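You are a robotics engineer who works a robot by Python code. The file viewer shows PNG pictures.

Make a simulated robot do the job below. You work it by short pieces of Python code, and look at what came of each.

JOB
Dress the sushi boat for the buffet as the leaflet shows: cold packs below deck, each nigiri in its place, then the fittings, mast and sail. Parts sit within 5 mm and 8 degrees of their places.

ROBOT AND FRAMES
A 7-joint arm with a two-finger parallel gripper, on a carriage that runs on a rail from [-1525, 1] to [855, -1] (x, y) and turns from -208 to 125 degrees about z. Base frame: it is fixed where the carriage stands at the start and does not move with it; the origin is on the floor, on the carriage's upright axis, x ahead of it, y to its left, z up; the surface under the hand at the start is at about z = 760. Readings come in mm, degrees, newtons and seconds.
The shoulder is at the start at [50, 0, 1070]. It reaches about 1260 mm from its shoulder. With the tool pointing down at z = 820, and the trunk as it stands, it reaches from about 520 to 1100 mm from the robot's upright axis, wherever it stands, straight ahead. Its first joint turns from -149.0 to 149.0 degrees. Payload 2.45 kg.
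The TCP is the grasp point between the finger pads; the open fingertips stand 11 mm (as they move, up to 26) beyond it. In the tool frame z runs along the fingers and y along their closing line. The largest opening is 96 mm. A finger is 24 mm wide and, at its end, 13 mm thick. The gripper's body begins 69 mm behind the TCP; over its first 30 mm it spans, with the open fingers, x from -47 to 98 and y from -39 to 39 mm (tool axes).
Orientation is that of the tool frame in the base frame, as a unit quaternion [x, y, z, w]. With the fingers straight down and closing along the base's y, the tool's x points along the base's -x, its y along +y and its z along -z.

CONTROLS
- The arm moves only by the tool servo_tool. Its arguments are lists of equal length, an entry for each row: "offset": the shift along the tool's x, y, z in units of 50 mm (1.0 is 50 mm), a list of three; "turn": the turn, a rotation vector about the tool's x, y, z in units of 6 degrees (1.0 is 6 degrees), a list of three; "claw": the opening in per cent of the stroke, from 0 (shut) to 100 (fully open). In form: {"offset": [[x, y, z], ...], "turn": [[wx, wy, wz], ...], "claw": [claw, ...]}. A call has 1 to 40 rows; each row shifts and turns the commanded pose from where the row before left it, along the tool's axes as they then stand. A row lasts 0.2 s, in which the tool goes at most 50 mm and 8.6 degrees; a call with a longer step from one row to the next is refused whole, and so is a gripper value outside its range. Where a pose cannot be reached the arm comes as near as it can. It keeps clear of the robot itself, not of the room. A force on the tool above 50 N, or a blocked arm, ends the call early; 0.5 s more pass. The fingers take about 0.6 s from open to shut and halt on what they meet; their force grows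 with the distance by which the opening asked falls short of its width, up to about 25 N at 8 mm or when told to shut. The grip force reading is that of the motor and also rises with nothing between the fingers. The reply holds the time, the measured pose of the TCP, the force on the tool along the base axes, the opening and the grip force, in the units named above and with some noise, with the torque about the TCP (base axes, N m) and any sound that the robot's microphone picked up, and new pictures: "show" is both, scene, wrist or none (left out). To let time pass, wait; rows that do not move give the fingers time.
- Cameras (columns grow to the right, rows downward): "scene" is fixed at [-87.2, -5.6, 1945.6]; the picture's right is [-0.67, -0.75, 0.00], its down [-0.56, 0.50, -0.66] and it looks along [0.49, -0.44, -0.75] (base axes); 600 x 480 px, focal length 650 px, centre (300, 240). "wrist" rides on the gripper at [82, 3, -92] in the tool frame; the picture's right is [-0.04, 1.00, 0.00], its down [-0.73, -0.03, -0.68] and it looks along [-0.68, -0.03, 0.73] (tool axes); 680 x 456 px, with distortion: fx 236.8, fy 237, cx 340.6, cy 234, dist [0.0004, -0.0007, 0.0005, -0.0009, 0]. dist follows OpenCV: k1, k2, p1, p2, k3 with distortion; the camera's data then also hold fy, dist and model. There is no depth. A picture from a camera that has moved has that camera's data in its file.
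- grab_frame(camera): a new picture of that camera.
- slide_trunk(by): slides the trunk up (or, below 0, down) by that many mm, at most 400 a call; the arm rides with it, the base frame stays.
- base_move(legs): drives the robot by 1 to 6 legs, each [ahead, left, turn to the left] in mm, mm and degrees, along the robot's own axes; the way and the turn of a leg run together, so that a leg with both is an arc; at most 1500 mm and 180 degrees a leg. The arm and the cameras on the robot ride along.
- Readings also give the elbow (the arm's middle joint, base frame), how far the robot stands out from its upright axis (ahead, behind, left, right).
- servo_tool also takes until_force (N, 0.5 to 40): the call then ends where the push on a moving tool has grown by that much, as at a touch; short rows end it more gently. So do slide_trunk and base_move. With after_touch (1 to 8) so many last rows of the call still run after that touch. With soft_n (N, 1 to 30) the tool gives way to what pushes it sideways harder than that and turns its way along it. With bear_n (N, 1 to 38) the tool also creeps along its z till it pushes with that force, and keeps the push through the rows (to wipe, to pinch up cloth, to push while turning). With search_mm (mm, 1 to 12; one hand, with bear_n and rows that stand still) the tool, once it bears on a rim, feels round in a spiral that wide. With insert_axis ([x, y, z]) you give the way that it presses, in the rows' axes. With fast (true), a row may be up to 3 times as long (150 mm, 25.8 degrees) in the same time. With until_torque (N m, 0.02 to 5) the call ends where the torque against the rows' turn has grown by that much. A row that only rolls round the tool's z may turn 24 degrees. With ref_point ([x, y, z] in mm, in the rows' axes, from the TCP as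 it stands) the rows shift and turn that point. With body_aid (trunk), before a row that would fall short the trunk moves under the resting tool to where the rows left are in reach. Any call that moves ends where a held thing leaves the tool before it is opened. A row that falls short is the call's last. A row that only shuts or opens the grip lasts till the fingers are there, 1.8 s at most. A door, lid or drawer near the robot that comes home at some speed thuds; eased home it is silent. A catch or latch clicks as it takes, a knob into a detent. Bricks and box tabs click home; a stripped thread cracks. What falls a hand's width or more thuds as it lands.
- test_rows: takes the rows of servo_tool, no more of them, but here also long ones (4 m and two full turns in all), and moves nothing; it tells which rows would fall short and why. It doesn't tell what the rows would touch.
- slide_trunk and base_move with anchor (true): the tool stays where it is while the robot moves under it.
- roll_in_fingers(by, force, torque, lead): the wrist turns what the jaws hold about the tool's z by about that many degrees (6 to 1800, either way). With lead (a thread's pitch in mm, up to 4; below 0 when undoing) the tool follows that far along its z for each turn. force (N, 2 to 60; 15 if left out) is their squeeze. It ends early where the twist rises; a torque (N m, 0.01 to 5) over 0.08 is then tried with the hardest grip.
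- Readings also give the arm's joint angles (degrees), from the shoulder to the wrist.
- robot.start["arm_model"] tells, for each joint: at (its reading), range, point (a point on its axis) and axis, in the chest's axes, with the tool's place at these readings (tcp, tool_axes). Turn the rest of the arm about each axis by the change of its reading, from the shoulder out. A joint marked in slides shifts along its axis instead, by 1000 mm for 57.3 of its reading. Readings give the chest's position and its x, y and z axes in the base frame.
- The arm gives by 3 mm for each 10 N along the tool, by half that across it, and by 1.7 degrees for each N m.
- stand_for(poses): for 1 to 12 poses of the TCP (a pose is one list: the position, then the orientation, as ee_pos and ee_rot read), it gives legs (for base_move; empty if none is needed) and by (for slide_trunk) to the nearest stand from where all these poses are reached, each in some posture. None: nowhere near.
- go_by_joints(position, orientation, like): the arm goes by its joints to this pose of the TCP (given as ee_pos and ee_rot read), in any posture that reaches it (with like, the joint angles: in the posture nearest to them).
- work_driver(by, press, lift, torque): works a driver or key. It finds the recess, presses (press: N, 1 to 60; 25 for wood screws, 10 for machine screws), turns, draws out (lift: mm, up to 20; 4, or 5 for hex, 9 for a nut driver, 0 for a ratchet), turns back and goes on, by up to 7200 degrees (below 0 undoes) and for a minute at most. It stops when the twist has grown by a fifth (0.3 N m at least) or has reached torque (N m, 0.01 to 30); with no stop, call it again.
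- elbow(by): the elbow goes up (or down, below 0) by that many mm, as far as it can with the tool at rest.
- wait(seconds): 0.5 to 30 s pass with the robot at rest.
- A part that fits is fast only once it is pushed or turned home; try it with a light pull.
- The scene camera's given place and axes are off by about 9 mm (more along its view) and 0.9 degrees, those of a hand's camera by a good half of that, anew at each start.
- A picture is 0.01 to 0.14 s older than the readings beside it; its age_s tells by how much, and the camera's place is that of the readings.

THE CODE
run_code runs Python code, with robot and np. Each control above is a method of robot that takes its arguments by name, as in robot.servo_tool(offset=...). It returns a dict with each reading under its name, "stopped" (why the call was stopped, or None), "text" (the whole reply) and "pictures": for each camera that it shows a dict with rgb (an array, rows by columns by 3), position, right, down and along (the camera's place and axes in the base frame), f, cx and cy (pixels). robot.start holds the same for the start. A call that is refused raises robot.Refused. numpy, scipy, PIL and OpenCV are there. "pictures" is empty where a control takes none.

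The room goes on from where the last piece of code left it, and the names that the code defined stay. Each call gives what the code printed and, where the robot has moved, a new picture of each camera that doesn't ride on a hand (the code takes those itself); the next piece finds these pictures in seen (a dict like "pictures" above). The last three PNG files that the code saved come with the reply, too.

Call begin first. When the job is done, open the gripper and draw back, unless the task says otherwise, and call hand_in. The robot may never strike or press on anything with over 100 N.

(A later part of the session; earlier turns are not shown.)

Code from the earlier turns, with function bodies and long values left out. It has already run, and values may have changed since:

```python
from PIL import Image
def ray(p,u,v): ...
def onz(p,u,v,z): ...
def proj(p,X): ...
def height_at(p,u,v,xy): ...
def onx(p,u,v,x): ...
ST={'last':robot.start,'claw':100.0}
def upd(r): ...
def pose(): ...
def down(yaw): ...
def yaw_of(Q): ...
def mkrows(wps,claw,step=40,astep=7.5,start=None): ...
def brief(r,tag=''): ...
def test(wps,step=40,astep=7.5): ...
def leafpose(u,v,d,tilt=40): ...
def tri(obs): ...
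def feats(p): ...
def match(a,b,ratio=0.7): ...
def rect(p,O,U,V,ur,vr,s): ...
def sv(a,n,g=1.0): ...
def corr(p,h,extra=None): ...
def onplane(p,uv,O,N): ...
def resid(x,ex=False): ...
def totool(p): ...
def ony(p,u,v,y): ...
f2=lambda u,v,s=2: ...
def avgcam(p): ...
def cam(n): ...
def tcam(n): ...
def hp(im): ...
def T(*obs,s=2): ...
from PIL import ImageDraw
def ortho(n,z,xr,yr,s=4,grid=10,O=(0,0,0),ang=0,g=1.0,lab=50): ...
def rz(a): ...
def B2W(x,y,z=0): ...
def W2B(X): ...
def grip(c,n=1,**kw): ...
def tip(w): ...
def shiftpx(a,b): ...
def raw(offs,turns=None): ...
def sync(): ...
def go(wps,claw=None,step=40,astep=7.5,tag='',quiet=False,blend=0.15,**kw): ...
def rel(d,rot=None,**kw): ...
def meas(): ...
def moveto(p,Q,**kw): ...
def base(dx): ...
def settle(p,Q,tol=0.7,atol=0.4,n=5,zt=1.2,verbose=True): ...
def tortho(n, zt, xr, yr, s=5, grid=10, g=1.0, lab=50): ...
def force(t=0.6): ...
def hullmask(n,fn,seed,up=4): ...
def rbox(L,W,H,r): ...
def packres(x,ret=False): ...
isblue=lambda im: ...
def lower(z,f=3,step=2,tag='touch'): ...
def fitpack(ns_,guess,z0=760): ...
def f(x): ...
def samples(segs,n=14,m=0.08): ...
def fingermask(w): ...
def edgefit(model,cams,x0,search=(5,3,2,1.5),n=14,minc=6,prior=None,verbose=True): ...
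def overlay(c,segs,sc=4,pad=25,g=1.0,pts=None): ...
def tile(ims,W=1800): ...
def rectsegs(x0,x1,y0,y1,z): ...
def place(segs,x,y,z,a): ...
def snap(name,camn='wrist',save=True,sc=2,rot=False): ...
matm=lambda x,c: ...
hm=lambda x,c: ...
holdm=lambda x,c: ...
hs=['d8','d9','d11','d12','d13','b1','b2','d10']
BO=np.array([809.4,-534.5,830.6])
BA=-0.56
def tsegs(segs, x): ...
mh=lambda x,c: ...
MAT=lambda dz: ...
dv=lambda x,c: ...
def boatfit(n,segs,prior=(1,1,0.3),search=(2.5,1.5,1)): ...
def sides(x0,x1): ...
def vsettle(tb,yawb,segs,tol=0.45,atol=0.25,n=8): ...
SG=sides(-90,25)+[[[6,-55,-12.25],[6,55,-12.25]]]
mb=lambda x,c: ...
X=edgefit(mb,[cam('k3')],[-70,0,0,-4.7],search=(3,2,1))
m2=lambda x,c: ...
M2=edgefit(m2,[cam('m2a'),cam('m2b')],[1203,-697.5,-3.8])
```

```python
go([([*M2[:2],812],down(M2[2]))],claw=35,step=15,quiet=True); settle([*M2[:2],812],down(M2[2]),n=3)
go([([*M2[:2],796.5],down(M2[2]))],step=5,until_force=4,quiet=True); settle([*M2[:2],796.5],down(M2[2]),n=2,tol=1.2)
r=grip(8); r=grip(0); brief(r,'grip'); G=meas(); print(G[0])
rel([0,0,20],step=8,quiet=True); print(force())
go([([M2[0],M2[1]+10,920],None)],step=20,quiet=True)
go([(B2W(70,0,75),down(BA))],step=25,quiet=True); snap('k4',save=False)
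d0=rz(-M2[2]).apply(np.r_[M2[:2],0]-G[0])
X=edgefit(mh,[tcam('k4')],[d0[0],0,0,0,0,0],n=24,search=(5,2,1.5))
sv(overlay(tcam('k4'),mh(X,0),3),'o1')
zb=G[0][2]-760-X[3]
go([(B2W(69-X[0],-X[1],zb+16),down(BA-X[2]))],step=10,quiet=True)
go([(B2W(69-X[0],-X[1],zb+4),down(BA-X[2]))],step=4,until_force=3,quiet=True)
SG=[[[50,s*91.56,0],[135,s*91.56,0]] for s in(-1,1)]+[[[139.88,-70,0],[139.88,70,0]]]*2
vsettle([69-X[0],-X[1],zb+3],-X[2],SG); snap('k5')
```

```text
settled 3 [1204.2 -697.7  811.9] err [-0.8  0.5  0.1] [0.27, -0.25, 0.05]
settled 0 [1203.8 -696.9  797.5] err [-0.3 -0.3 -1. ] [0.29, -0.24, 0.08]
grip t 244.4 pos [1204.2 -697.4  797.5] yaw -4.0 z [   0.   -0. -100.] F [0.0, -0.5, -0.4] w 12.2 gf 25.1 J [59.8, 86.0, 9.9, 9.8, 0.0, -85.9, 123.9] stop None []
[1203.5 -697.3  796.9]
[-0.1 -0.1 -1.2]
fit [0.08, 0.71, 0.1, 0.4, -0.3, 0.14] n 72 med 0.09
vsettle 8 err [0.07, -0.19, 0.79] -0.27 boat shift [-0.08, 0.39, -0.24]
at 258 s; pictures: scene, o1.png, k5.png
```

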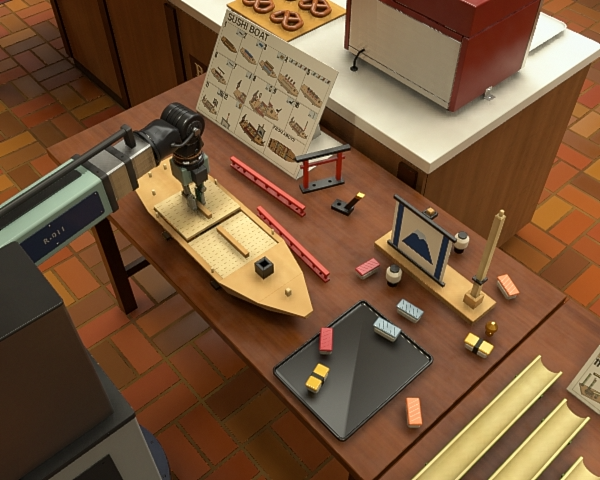

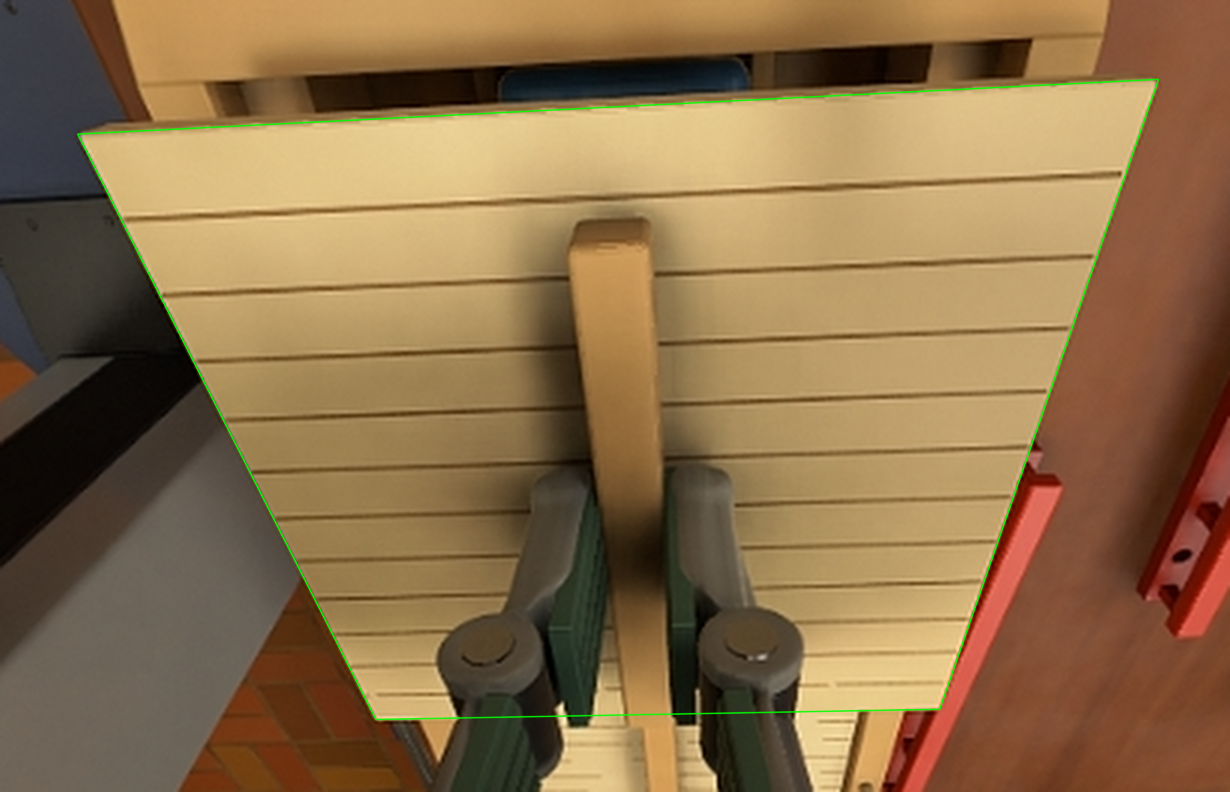

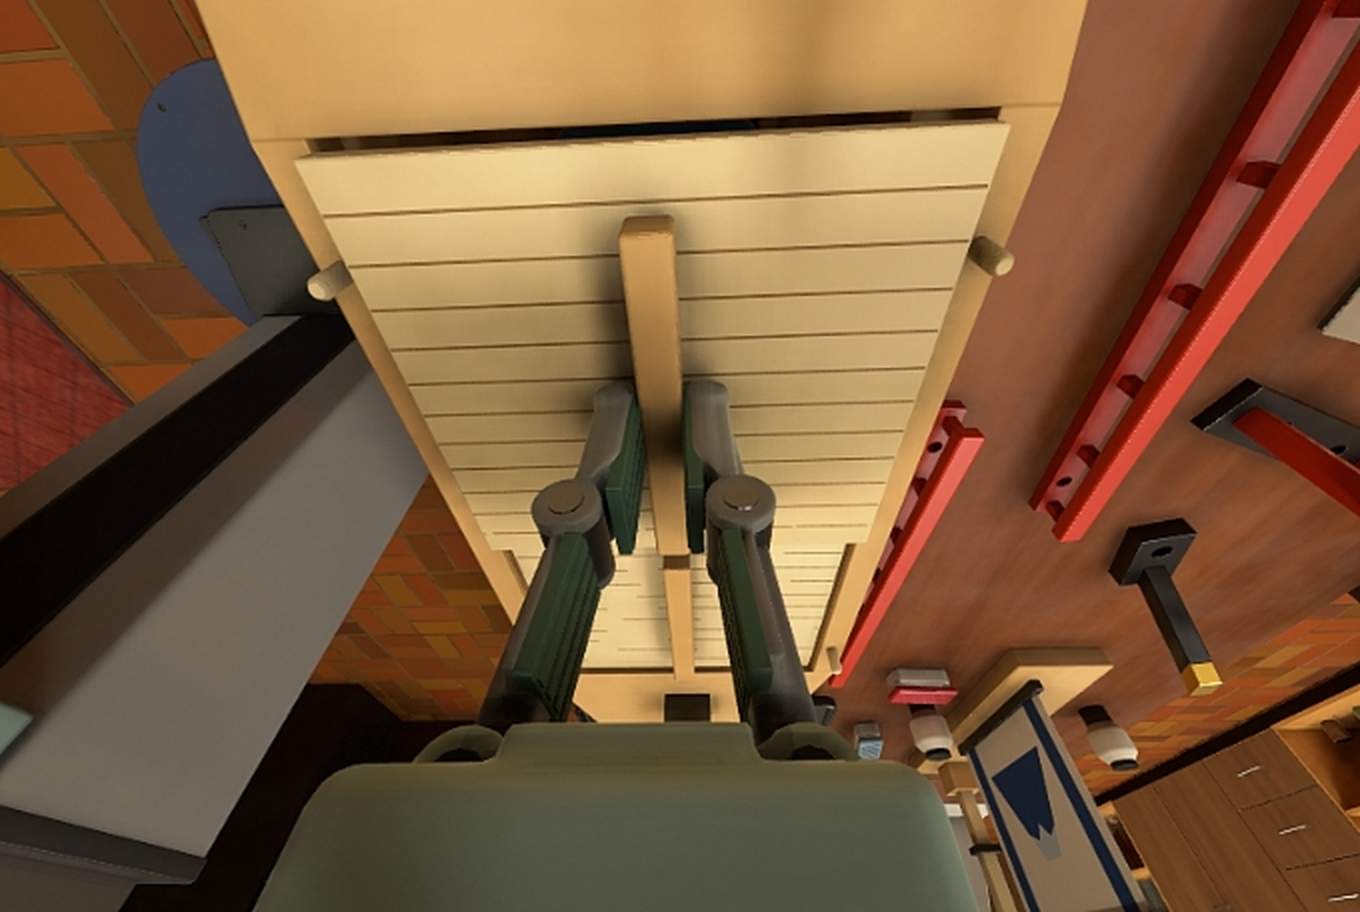

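```python
r=lower(848,step=1.5); print('expected',818.3+zb); snap('k6')
```

```text
touch t 261.3 pos [ 877.4 -535.2  854.6] yaw -0.6 z [   0.2   -0.  -100. ] F [-0.1, -0.3, -0.3] w 12.2 gf 25.2 J [81.8, 90.2, 2.3, 2.3, 0.1, -90.2, 98.6] stop stopped in row 13: the force on the tool changed by as much as was asked; the commanded pose now lies on the row's line, as far along as the tool got []
  lower -> [ 877.1 -536.   854.9] F [ 0.2  0.1 -0.1] stopped
expected 854.8067894093306
at 262 s; pictures: scene, k6.png
```

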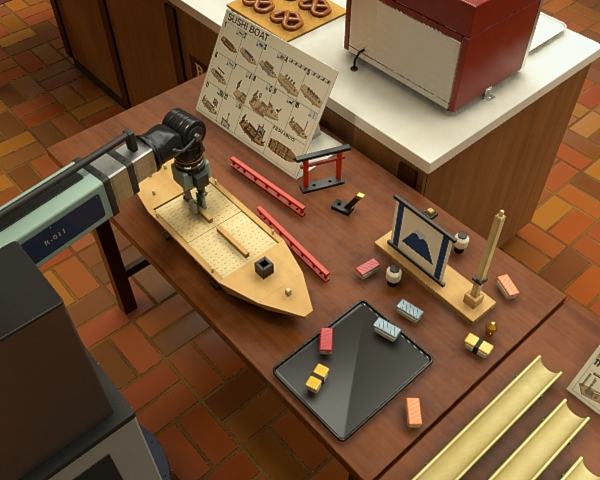

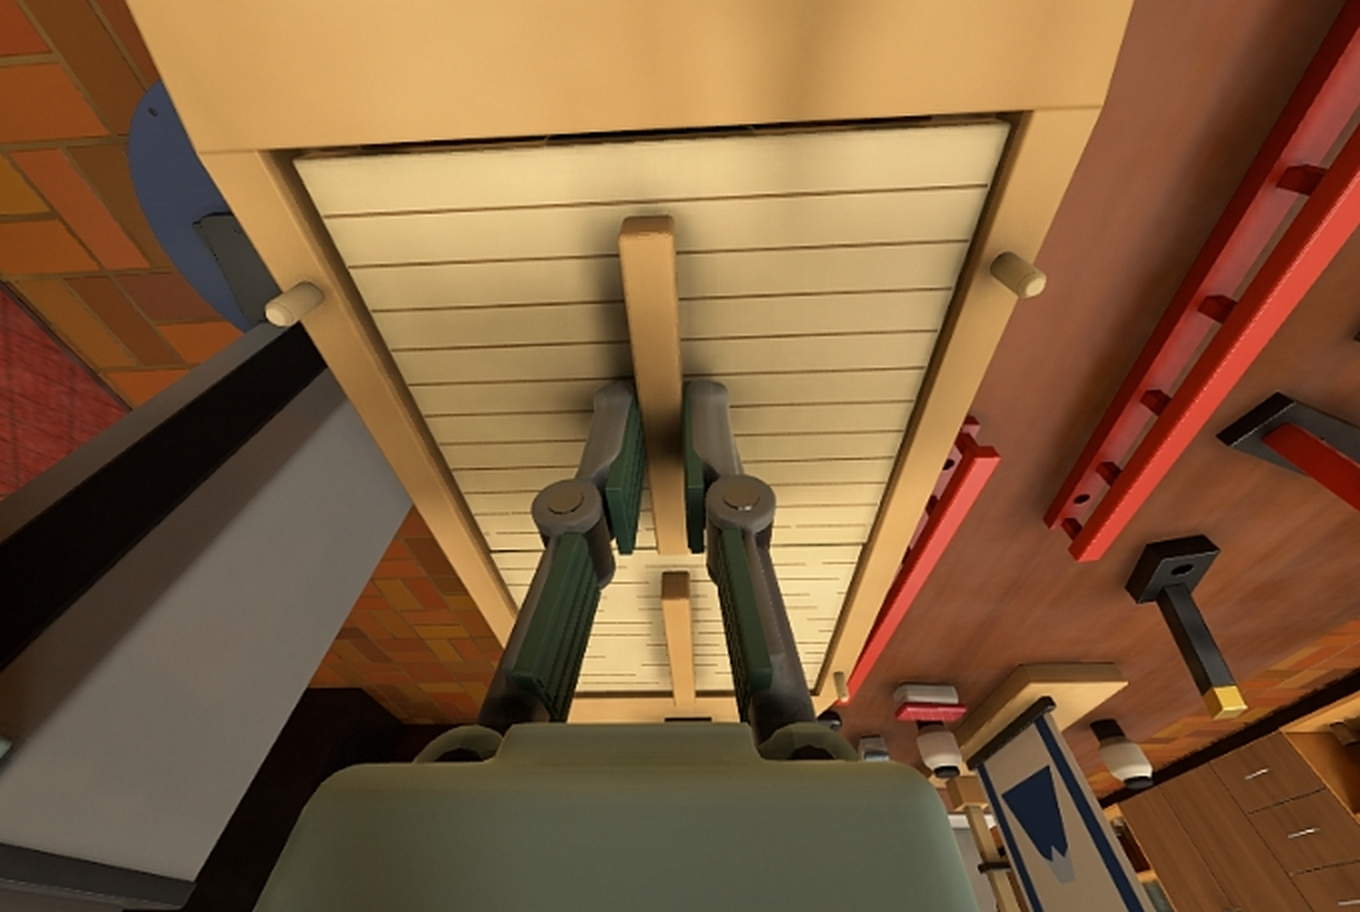

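```python
rel([0,0,0.6],quiet=True); rel(rz(BA).apply([1.5,0,0]),step=1,quiet=True); lower(848,step=1)
grip(30,2); rel([0,0,70],step=12,until_force=5,quiet=True); grip(100)
go([(B2W(62,0,125),down(BA))],quiet=True); snap('k7',save=False)
print(boatfit('k7',sides(-130,135)+[[[139.88,-70,0],[139.88,70,0]]]))
edgefit(mb,[cam('k7')],[69,0,0,-4.7],search=(2,1.5,1))
sv(ortho('k7',826,(-160,160),(-100,100),s=4,O=BO,ang=BA),'o1')
go([([870,-600,1000],down(60))],quiet=True)
r=upd(robot.slide_trunk(by=130)); sync(); print(r['text'])
r=base(-250); print(r['text'])
```

```text
touch t 264.3 pos [ 879.1 -534.9  853.9] yaw -0.7 z [   0.2   -0.  -100. ] F [-0.4, -0.4, 0.0] w 12.2 gf 24.9 J [81.7, 90.2, 2.3, 2.3, 0.1, -90.1, 98.7] stop stopped in row 4: the force on the tool changed by as much as was asked; the commanded pose now lies on the row's line, as far along as the tool got []
  lower -> [ 878.  -535.1  854.7] F [0.4 0.1 0. ] stopped
(array([ 62.3,  -0.8, 125.6]), np.float64(-0.10342280638883494), array([-0.7,  0.9,  0. ]))
fit [68.4, 1.02, -0.03, -5.49] n 56 med 0.13
time: 275.4
ee_pos: [870.2, -600.8, 1129.5]
ee_rot: [0.866, 0.5, -0.002, 0.002]
force: [-0.4, 0.2, 0.2]
moment: [-0.01, -0.01, -0.04]
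grip_width: 96.0
gripper_force: 0.0
joint angles: [83.4, 103.5, 4.6, 4.6, -0.1, -103.4, 36.4]
elbow: [858.1, -503.3, 1322.7]
trunk travel left (down, up): [-705.0, 5.0]
robot x, y, heading: [754.2, -1.4, -0.2]
stands out: [312.0, 2489.0, 261.0, 648.0]
chest position: [751.9, -0.3, 1201.6]
chest axes: [[1.0, -0.0046, 0.0], [0.0046, 1.0, 0.0001], [0.0, -0.0001, 1.0]]
base [502.9, -3.4, -0.8] t 277.5 pos [ 613.6 -601.6 1129.1] yaw 59.6 z [  -0.2   -0.1 -100. ] F [0.4, 0.6, -0.7] w 96.0 gf 0.1 J [83.3, 103.6, 4.6, 4.6, -0.1, -103.5, 36.4] stop None []
time: 277.5
ee_pos: [613.6, -601.6, 1129.1]
ee_rot: [0.868, 0.497, -0.001, 0.0]
force: [0.4, 0.6, -0.7]
moment: [0.01, 0.03, -0.02]
grip_width: 96.0
gripper_force: 0.1
joint angles: [83.3, 103.6, 4.6, 4.6, -0.1, -103.5, 36.4]
elbow: [604.6, -502.6, 1321.0]
trunk travel left (down, up): [-706.0, 4.0]
robot x, y, heading: [502.9, -3.4, -0.8]
stands out: [566.0, 2236.0, 261.0, 648.0]
chest position: [500.1, -1.0, 1200.5]
chest axes: [[0.9999, -0.0115, 0.0001], [0.0115, 0.9999, -0.0001], [-0.0001, 0.0001, 1.0]]
at 277 s; pictures: scene, o1.png
```

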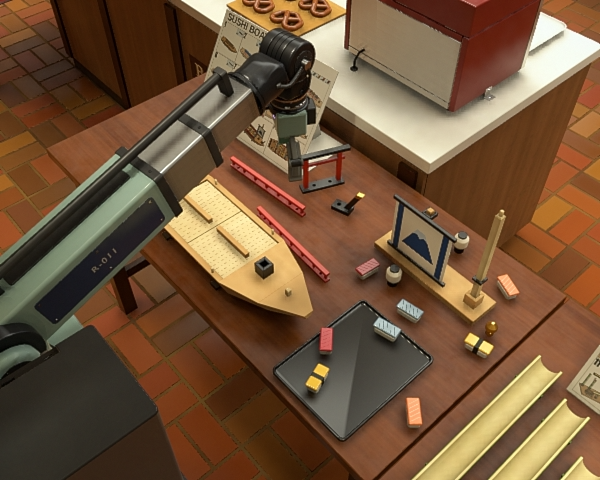

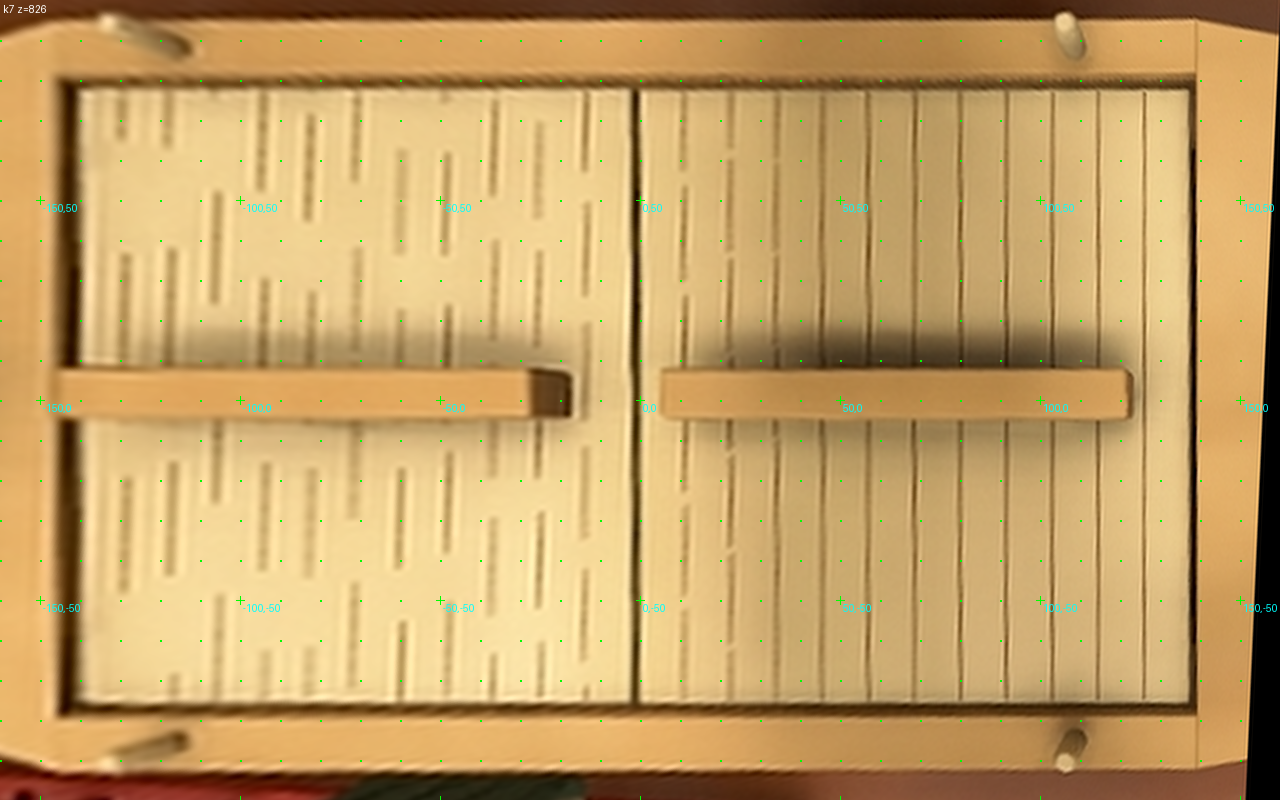

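```python
k=0
for (x,y,z,yaw) in [(600,-780,1130,90),(450,-760,1130,90),(300,-760,1130,90),(300,-920,1130,90),(450,-920,1130,90),(380,-900,1130,0),(300,-580,1130,90)]:
    r=go([([x,y,z],down(yaw))],quiet=True); snap('s%d'%k,save=k in(1,3,5)); k+=1
```

```text
at 291 s; pictures: scene, s1.png, s3.png, s5.png
```

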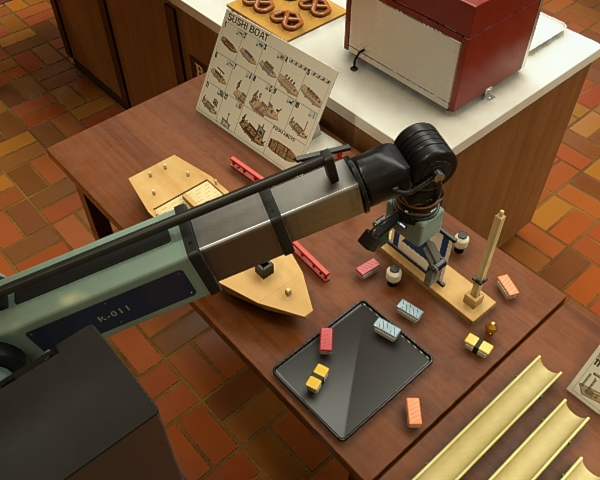

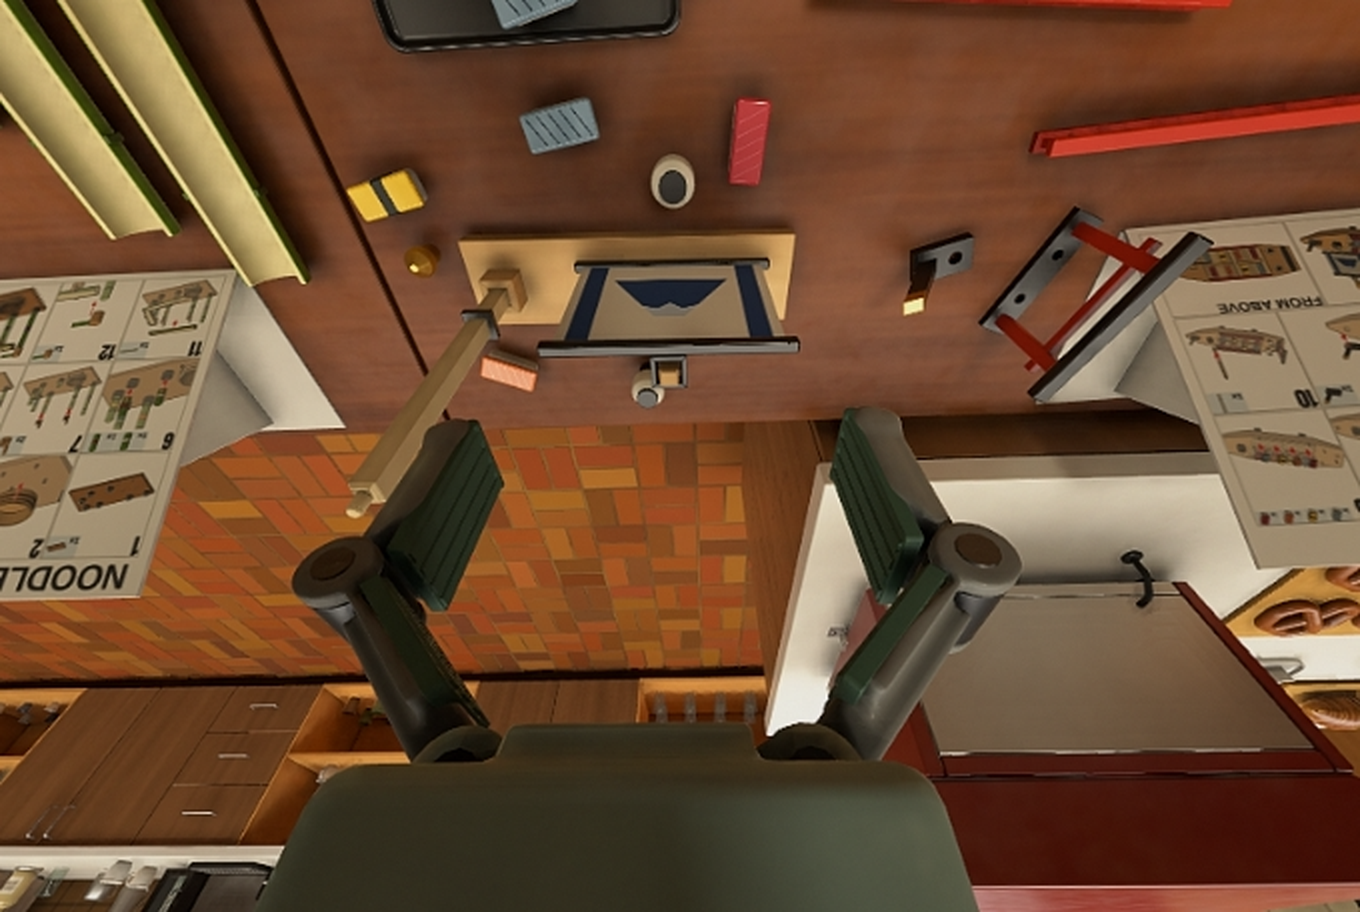

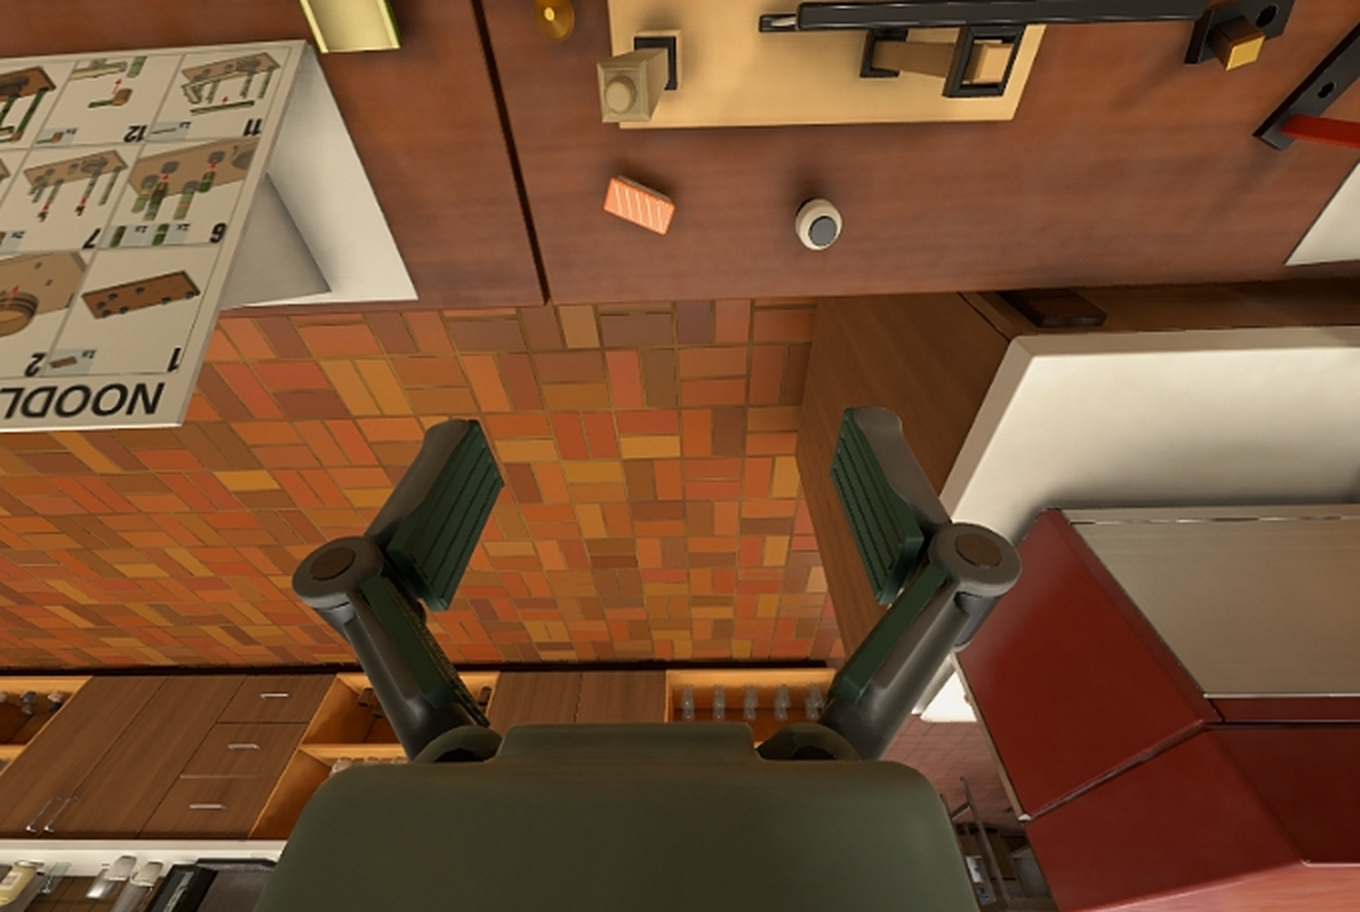

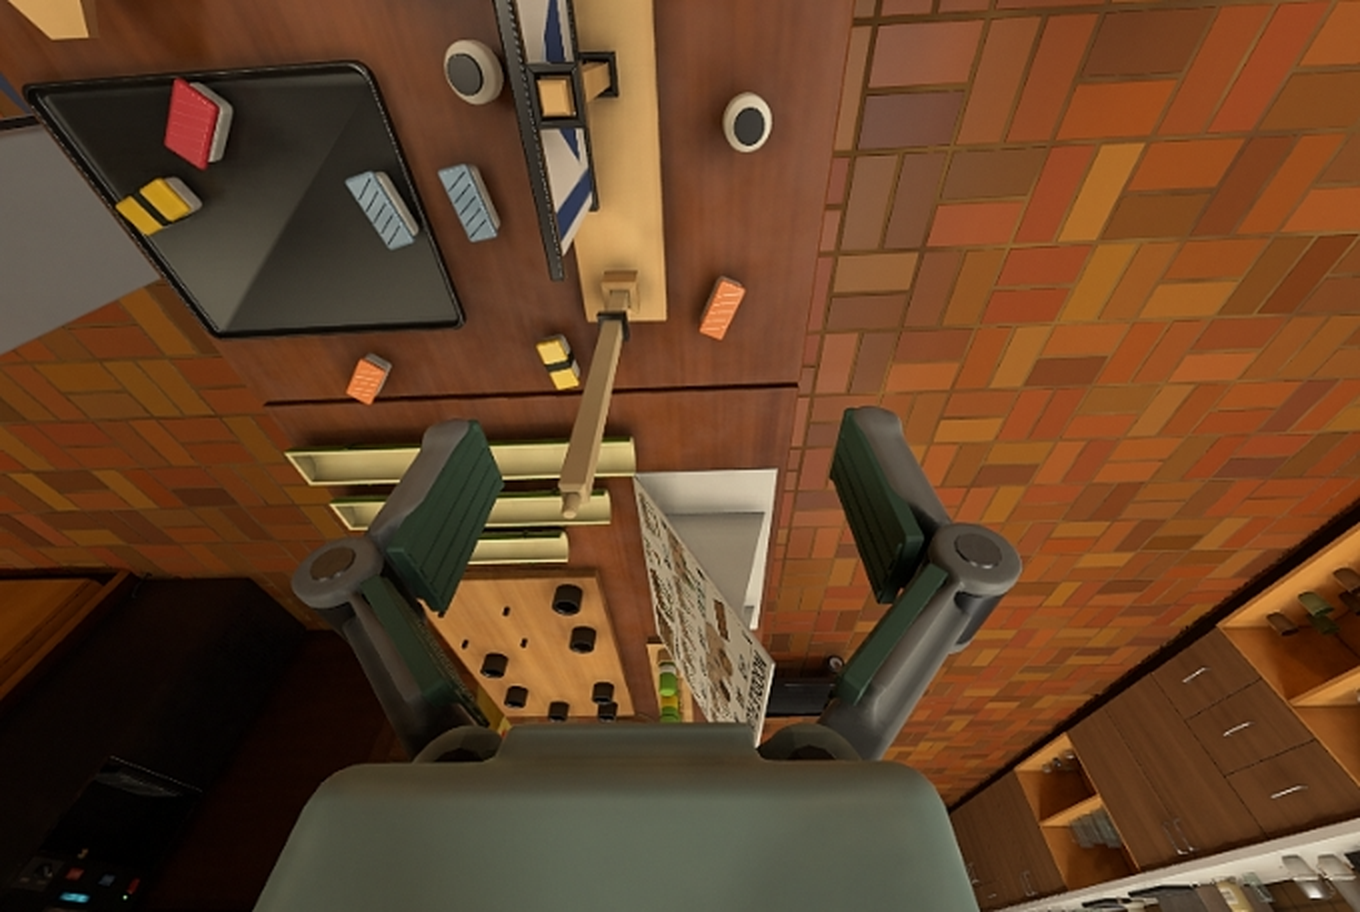

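```python
print('mast tip',T(('s1',356,511),('s3',619,96),('s5',569,510)))
print('mast collar',T(('s1',463,315),('s5',627,314)), T(('s3',635,38),('s5',597,315)))
print('post top',T(('s1',669,373),('s3',992,62),('s5',555,97)))
print('yard end -x',T(('s1',540,350),('s3',799,14),('s5',557,278)))
print('lantern far top',T(('s1',647,397),('s3',821,231),('s5',749,128)))
print('lantern near top',T(('s1',673,187),('s5',462,72)))
print('salmon far',T(('s1',508,374),('s3',639,207),('s5',722,311)))
print('stand corner',T(('s3',621,128),('s5',666,320)))
sv(ortho('s2',785,(130,620),(-1020,-660),s=3.5),'o1')
sv(ortho('s6',785,(130,620),(-800,-440),s=3.5),'o2')
sv(ortho('s3',785,(130,620),(-1040,-830),s=3.5),'o3')
```

```text
mast tip (array([ 289.8, -843.8, 1063.2]), [1.13, 0.97, 0.69])
mast collar (array([ 270.4, -849.9,  823.3]), [6.8, 6.53]) (array([ 278.9, -828.6,  820.3]), [5.3, 3.03])
post top (array([ 444.6, -847. ,  941. ]), [1.31, 1.85, 0.57])
yard end -x (array([ 358. , -827.9,  935.3]), [0.49, 0.48, 0.32])
lantern far top (array([ 412. , -953.2,  812.1]), [0.59, 0.82, 0.43])
lantern near top (array([ 449.8, -761.3,  814. ]), [0.66, 1.02])
salmon far (array([ 263.8, -937.2,  783.8]), [0.95, 1.02, 0.44])
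stand corner (array([ 257.4, -883.1,  784.9]), [0.12, 0.08])
at 291 s; pictures: o1.png, o2.png, o3.png
```

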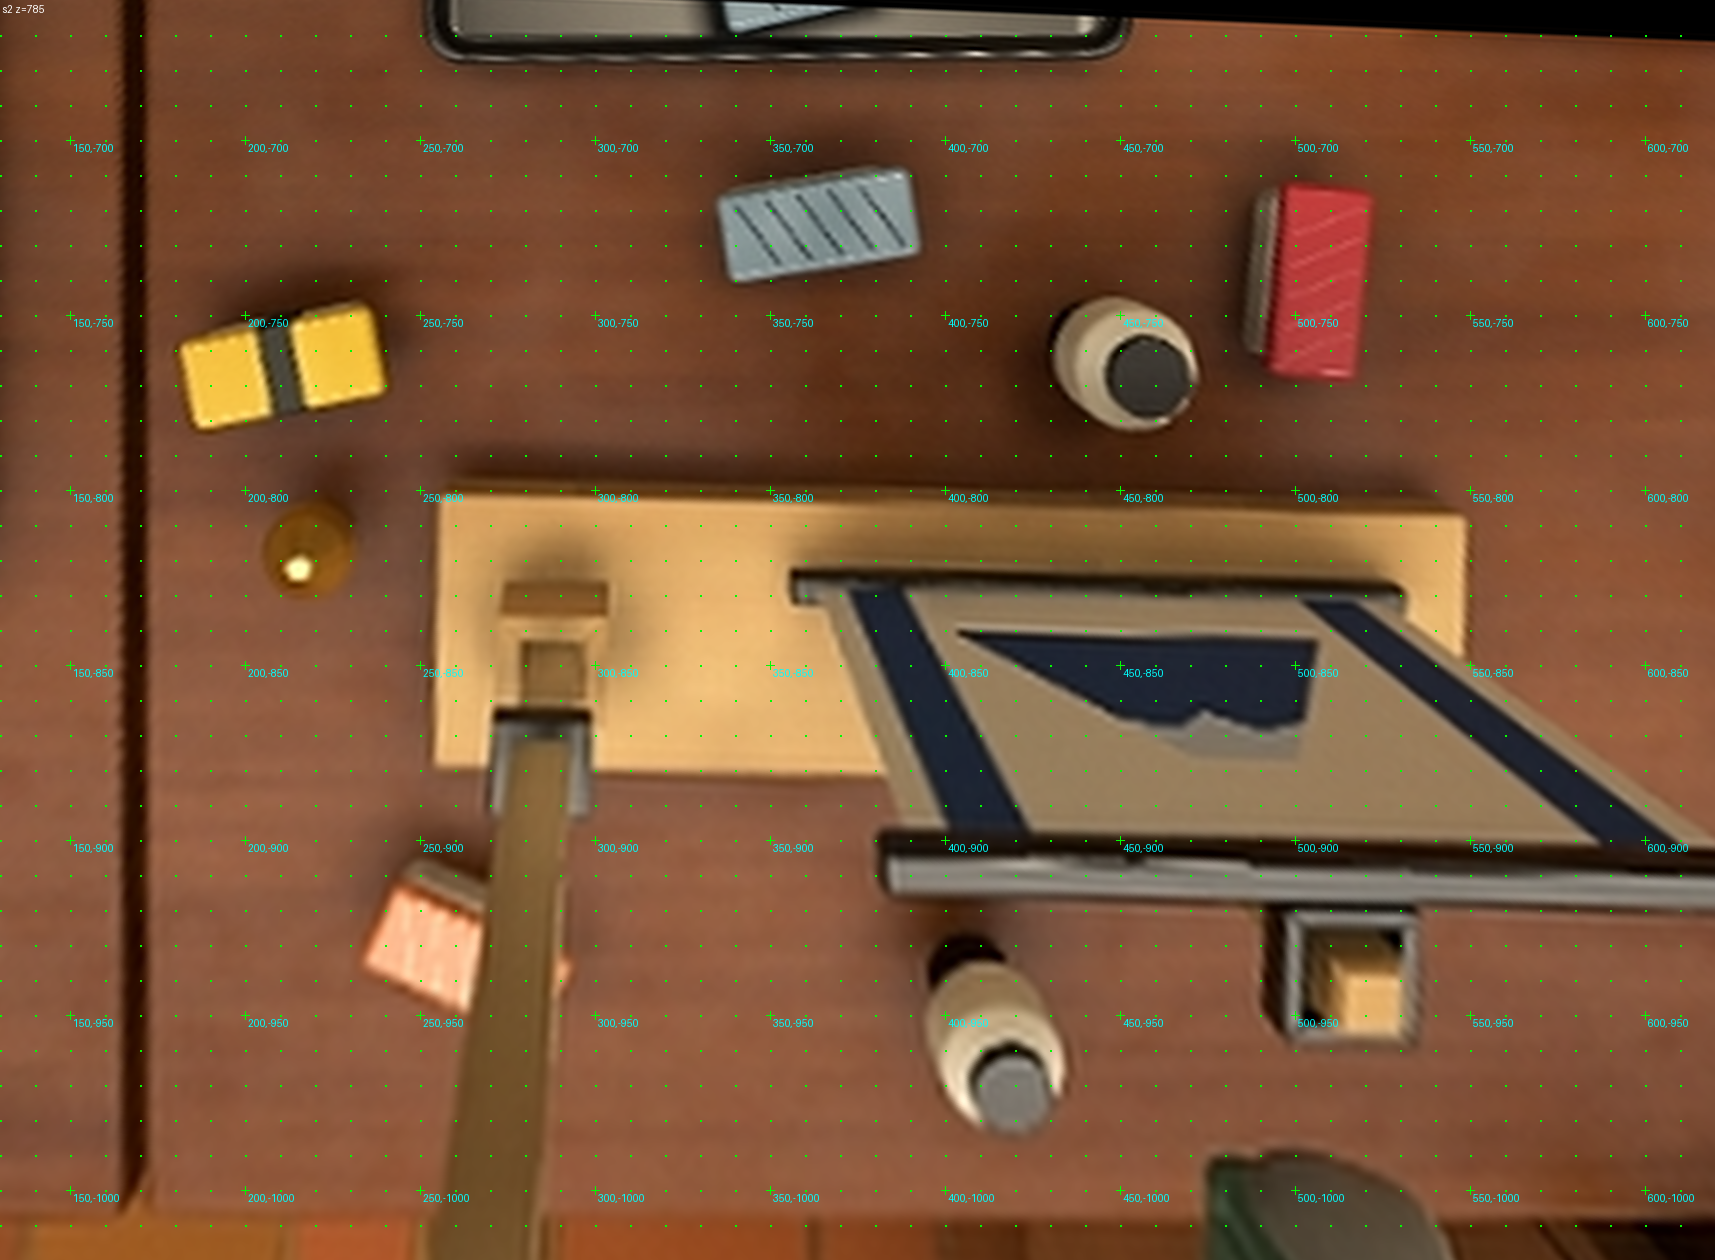

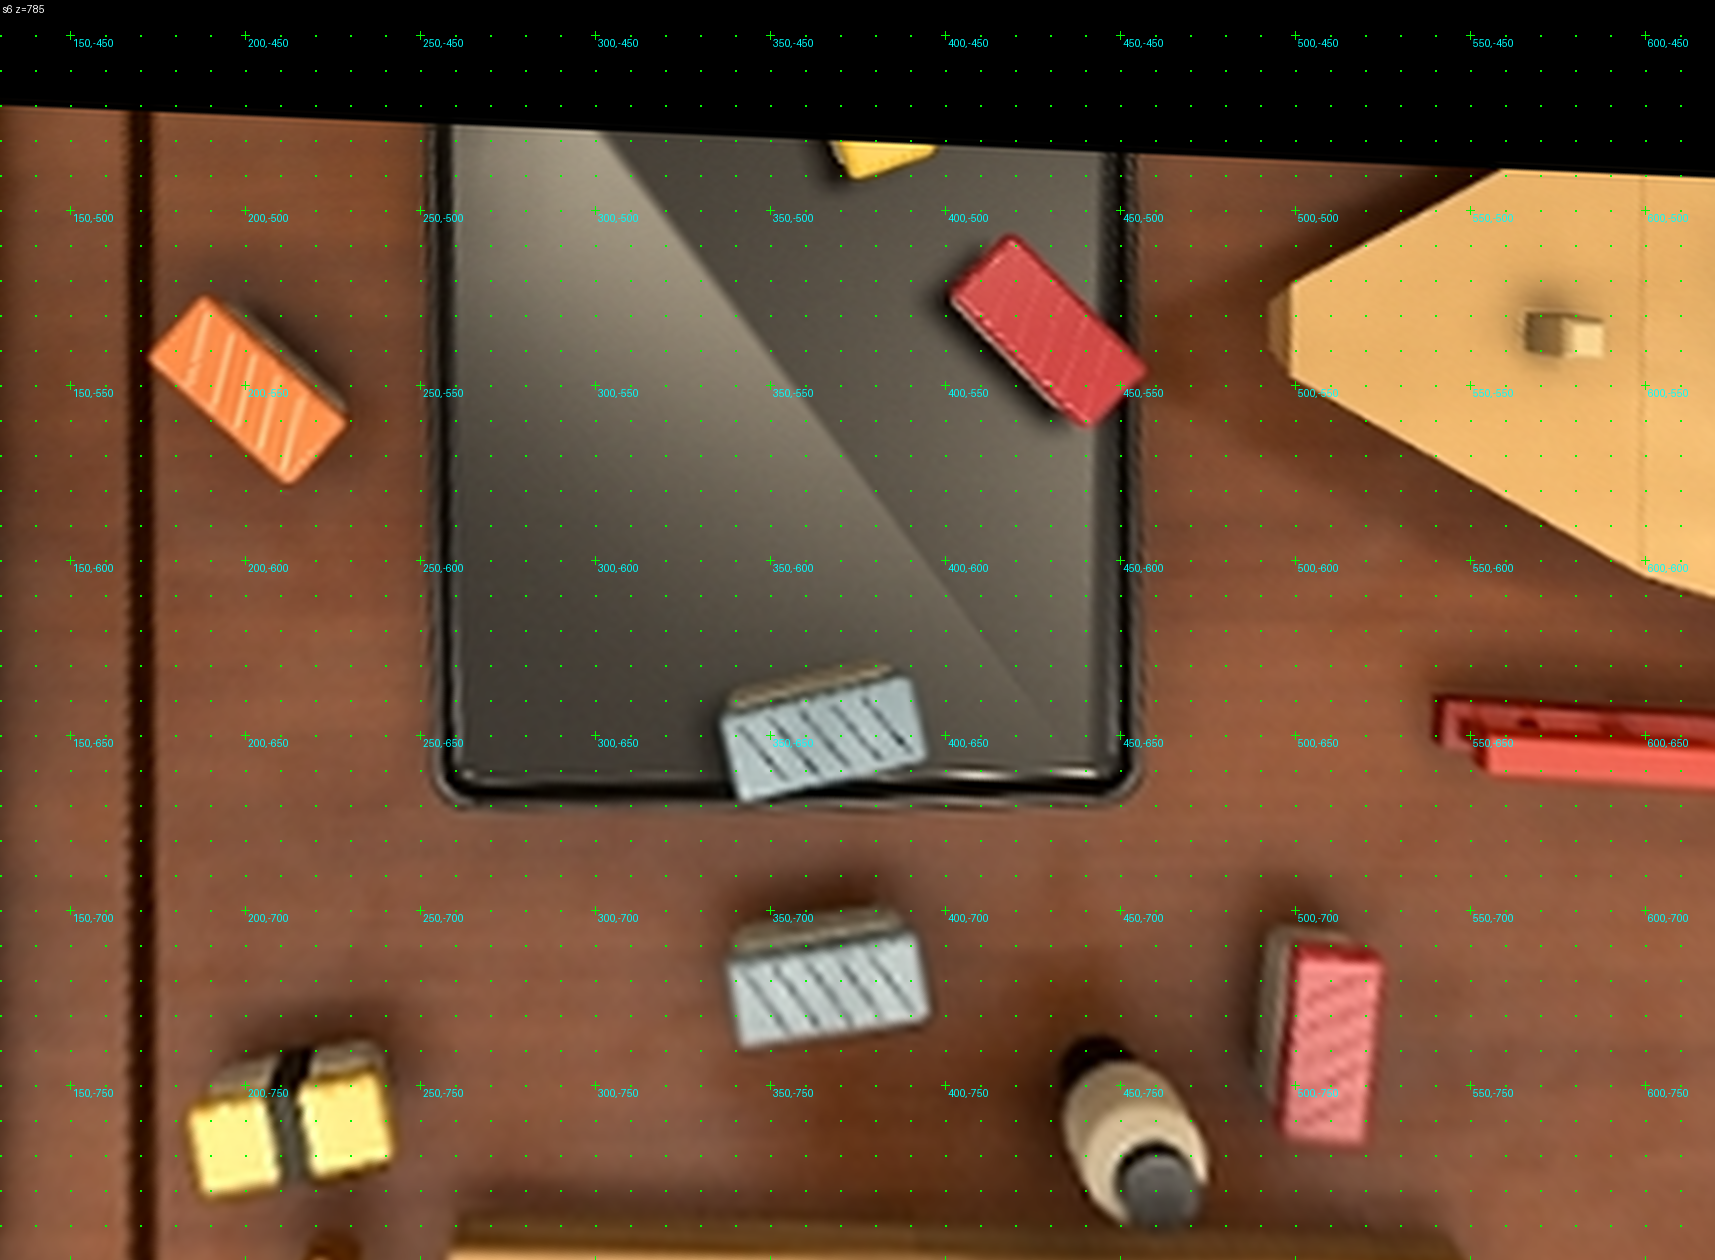

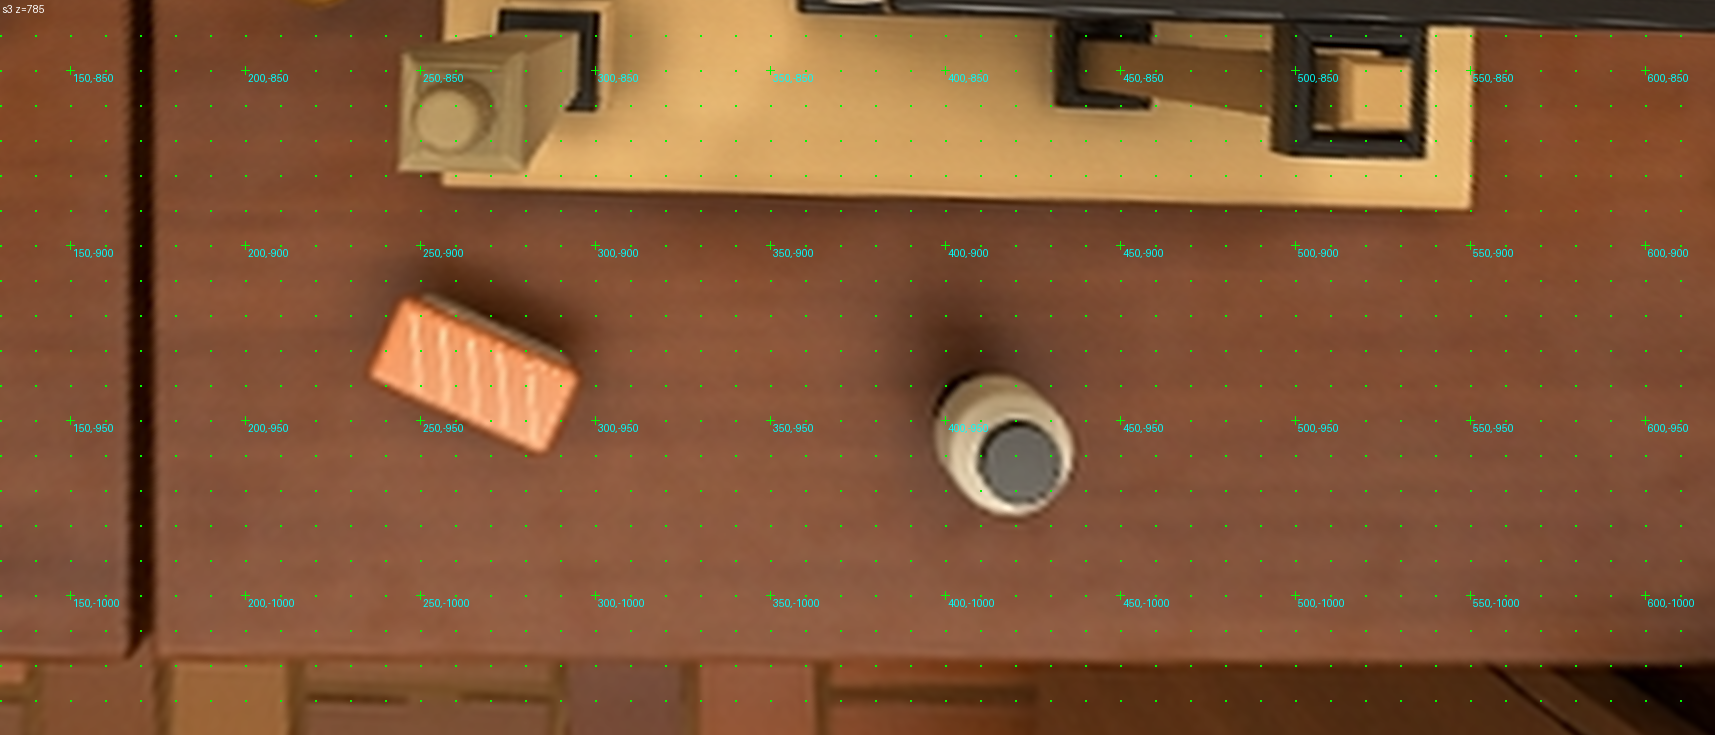

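```python
def scn(name):
    p=snap(name,'scene',save=False); p['J']=ST['last']['joint angles']; p['chest']=ST['last']['chest position']; return p
def wristview(name):
    p=scn(name); e,Q=p['ee']; c=cam(name)
    d=np.array([c['position']-(e+[0,0,130])])[0]; d/=np.linalg.norm(d); U=np.cross([0,0,1],d); U/=np.linalg.norm(U); V=np.cross(d,U)
    s=2.5; im=Image.fromarray(rect(c,e+[0,0,130],U,V,(-150,150),(-130,150),s)); dr=ImageDraw.Draw(im)
    for x in range(-150,150,25):
        dr.line([(x+150)*s,0,(x+150)*s,700],fill=(0,255,0) if x else (255,0,0),width=1) if x%50==0 else None; dr.text(((x+150)*s+2,2),str(x))
    for z in (0,69,100,150,217):
        v=(z-130)*V[2]; dr.line([365,(150-v)*s,385,(150-v)*s],fill=(255,255,0),width=2)
    return np.array(im)
ims=[wristview('w0')]
for (x,y,z,yaw) in [(250,-450,1180,35),(250,-450,1180,125),(250,-450,1180,215)]:
    go([([x,y,z],down(yaw))]); ims.append(wristview('w%d'%yaw))
sv(tile(ims,1500),'o1',1.4)
```

```text
t 293.2 pos [ 249.1 -447.7 1179.8] yaw 34.8 z [  -0.1   -1.1 -100. ] F [1.2, -0.1, -0.6] w 96.0 gf 0.1 J [123.3, 110.1, 3.2, 3.2, 0.3, -109.7, 21.3] stop None []
 t 296.4 pos [ 249.1 -449.1 1181.4] yaw 125.0 z [   0.4   -0.2 -100. ] F [-0.6, -0.2, -0.1] w 96.0 gf 0.1 J [123.2, 110.1, 3.3, 3.3, 0.2, -110.1, -68.8] stop None []
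 t 299.3 pos [ 249.  -449.1 1181.5] yaw -145.0 z [   0.3    0.3 -100. ] F [0.0, -0.1, -1.4] w 96.0 gf 0.1 J [123.1, 110.1, 3.3, 3.3, -0.1, -110.3, -158.8] stop None []
at 299 s; pictures: scene, o1.png
```

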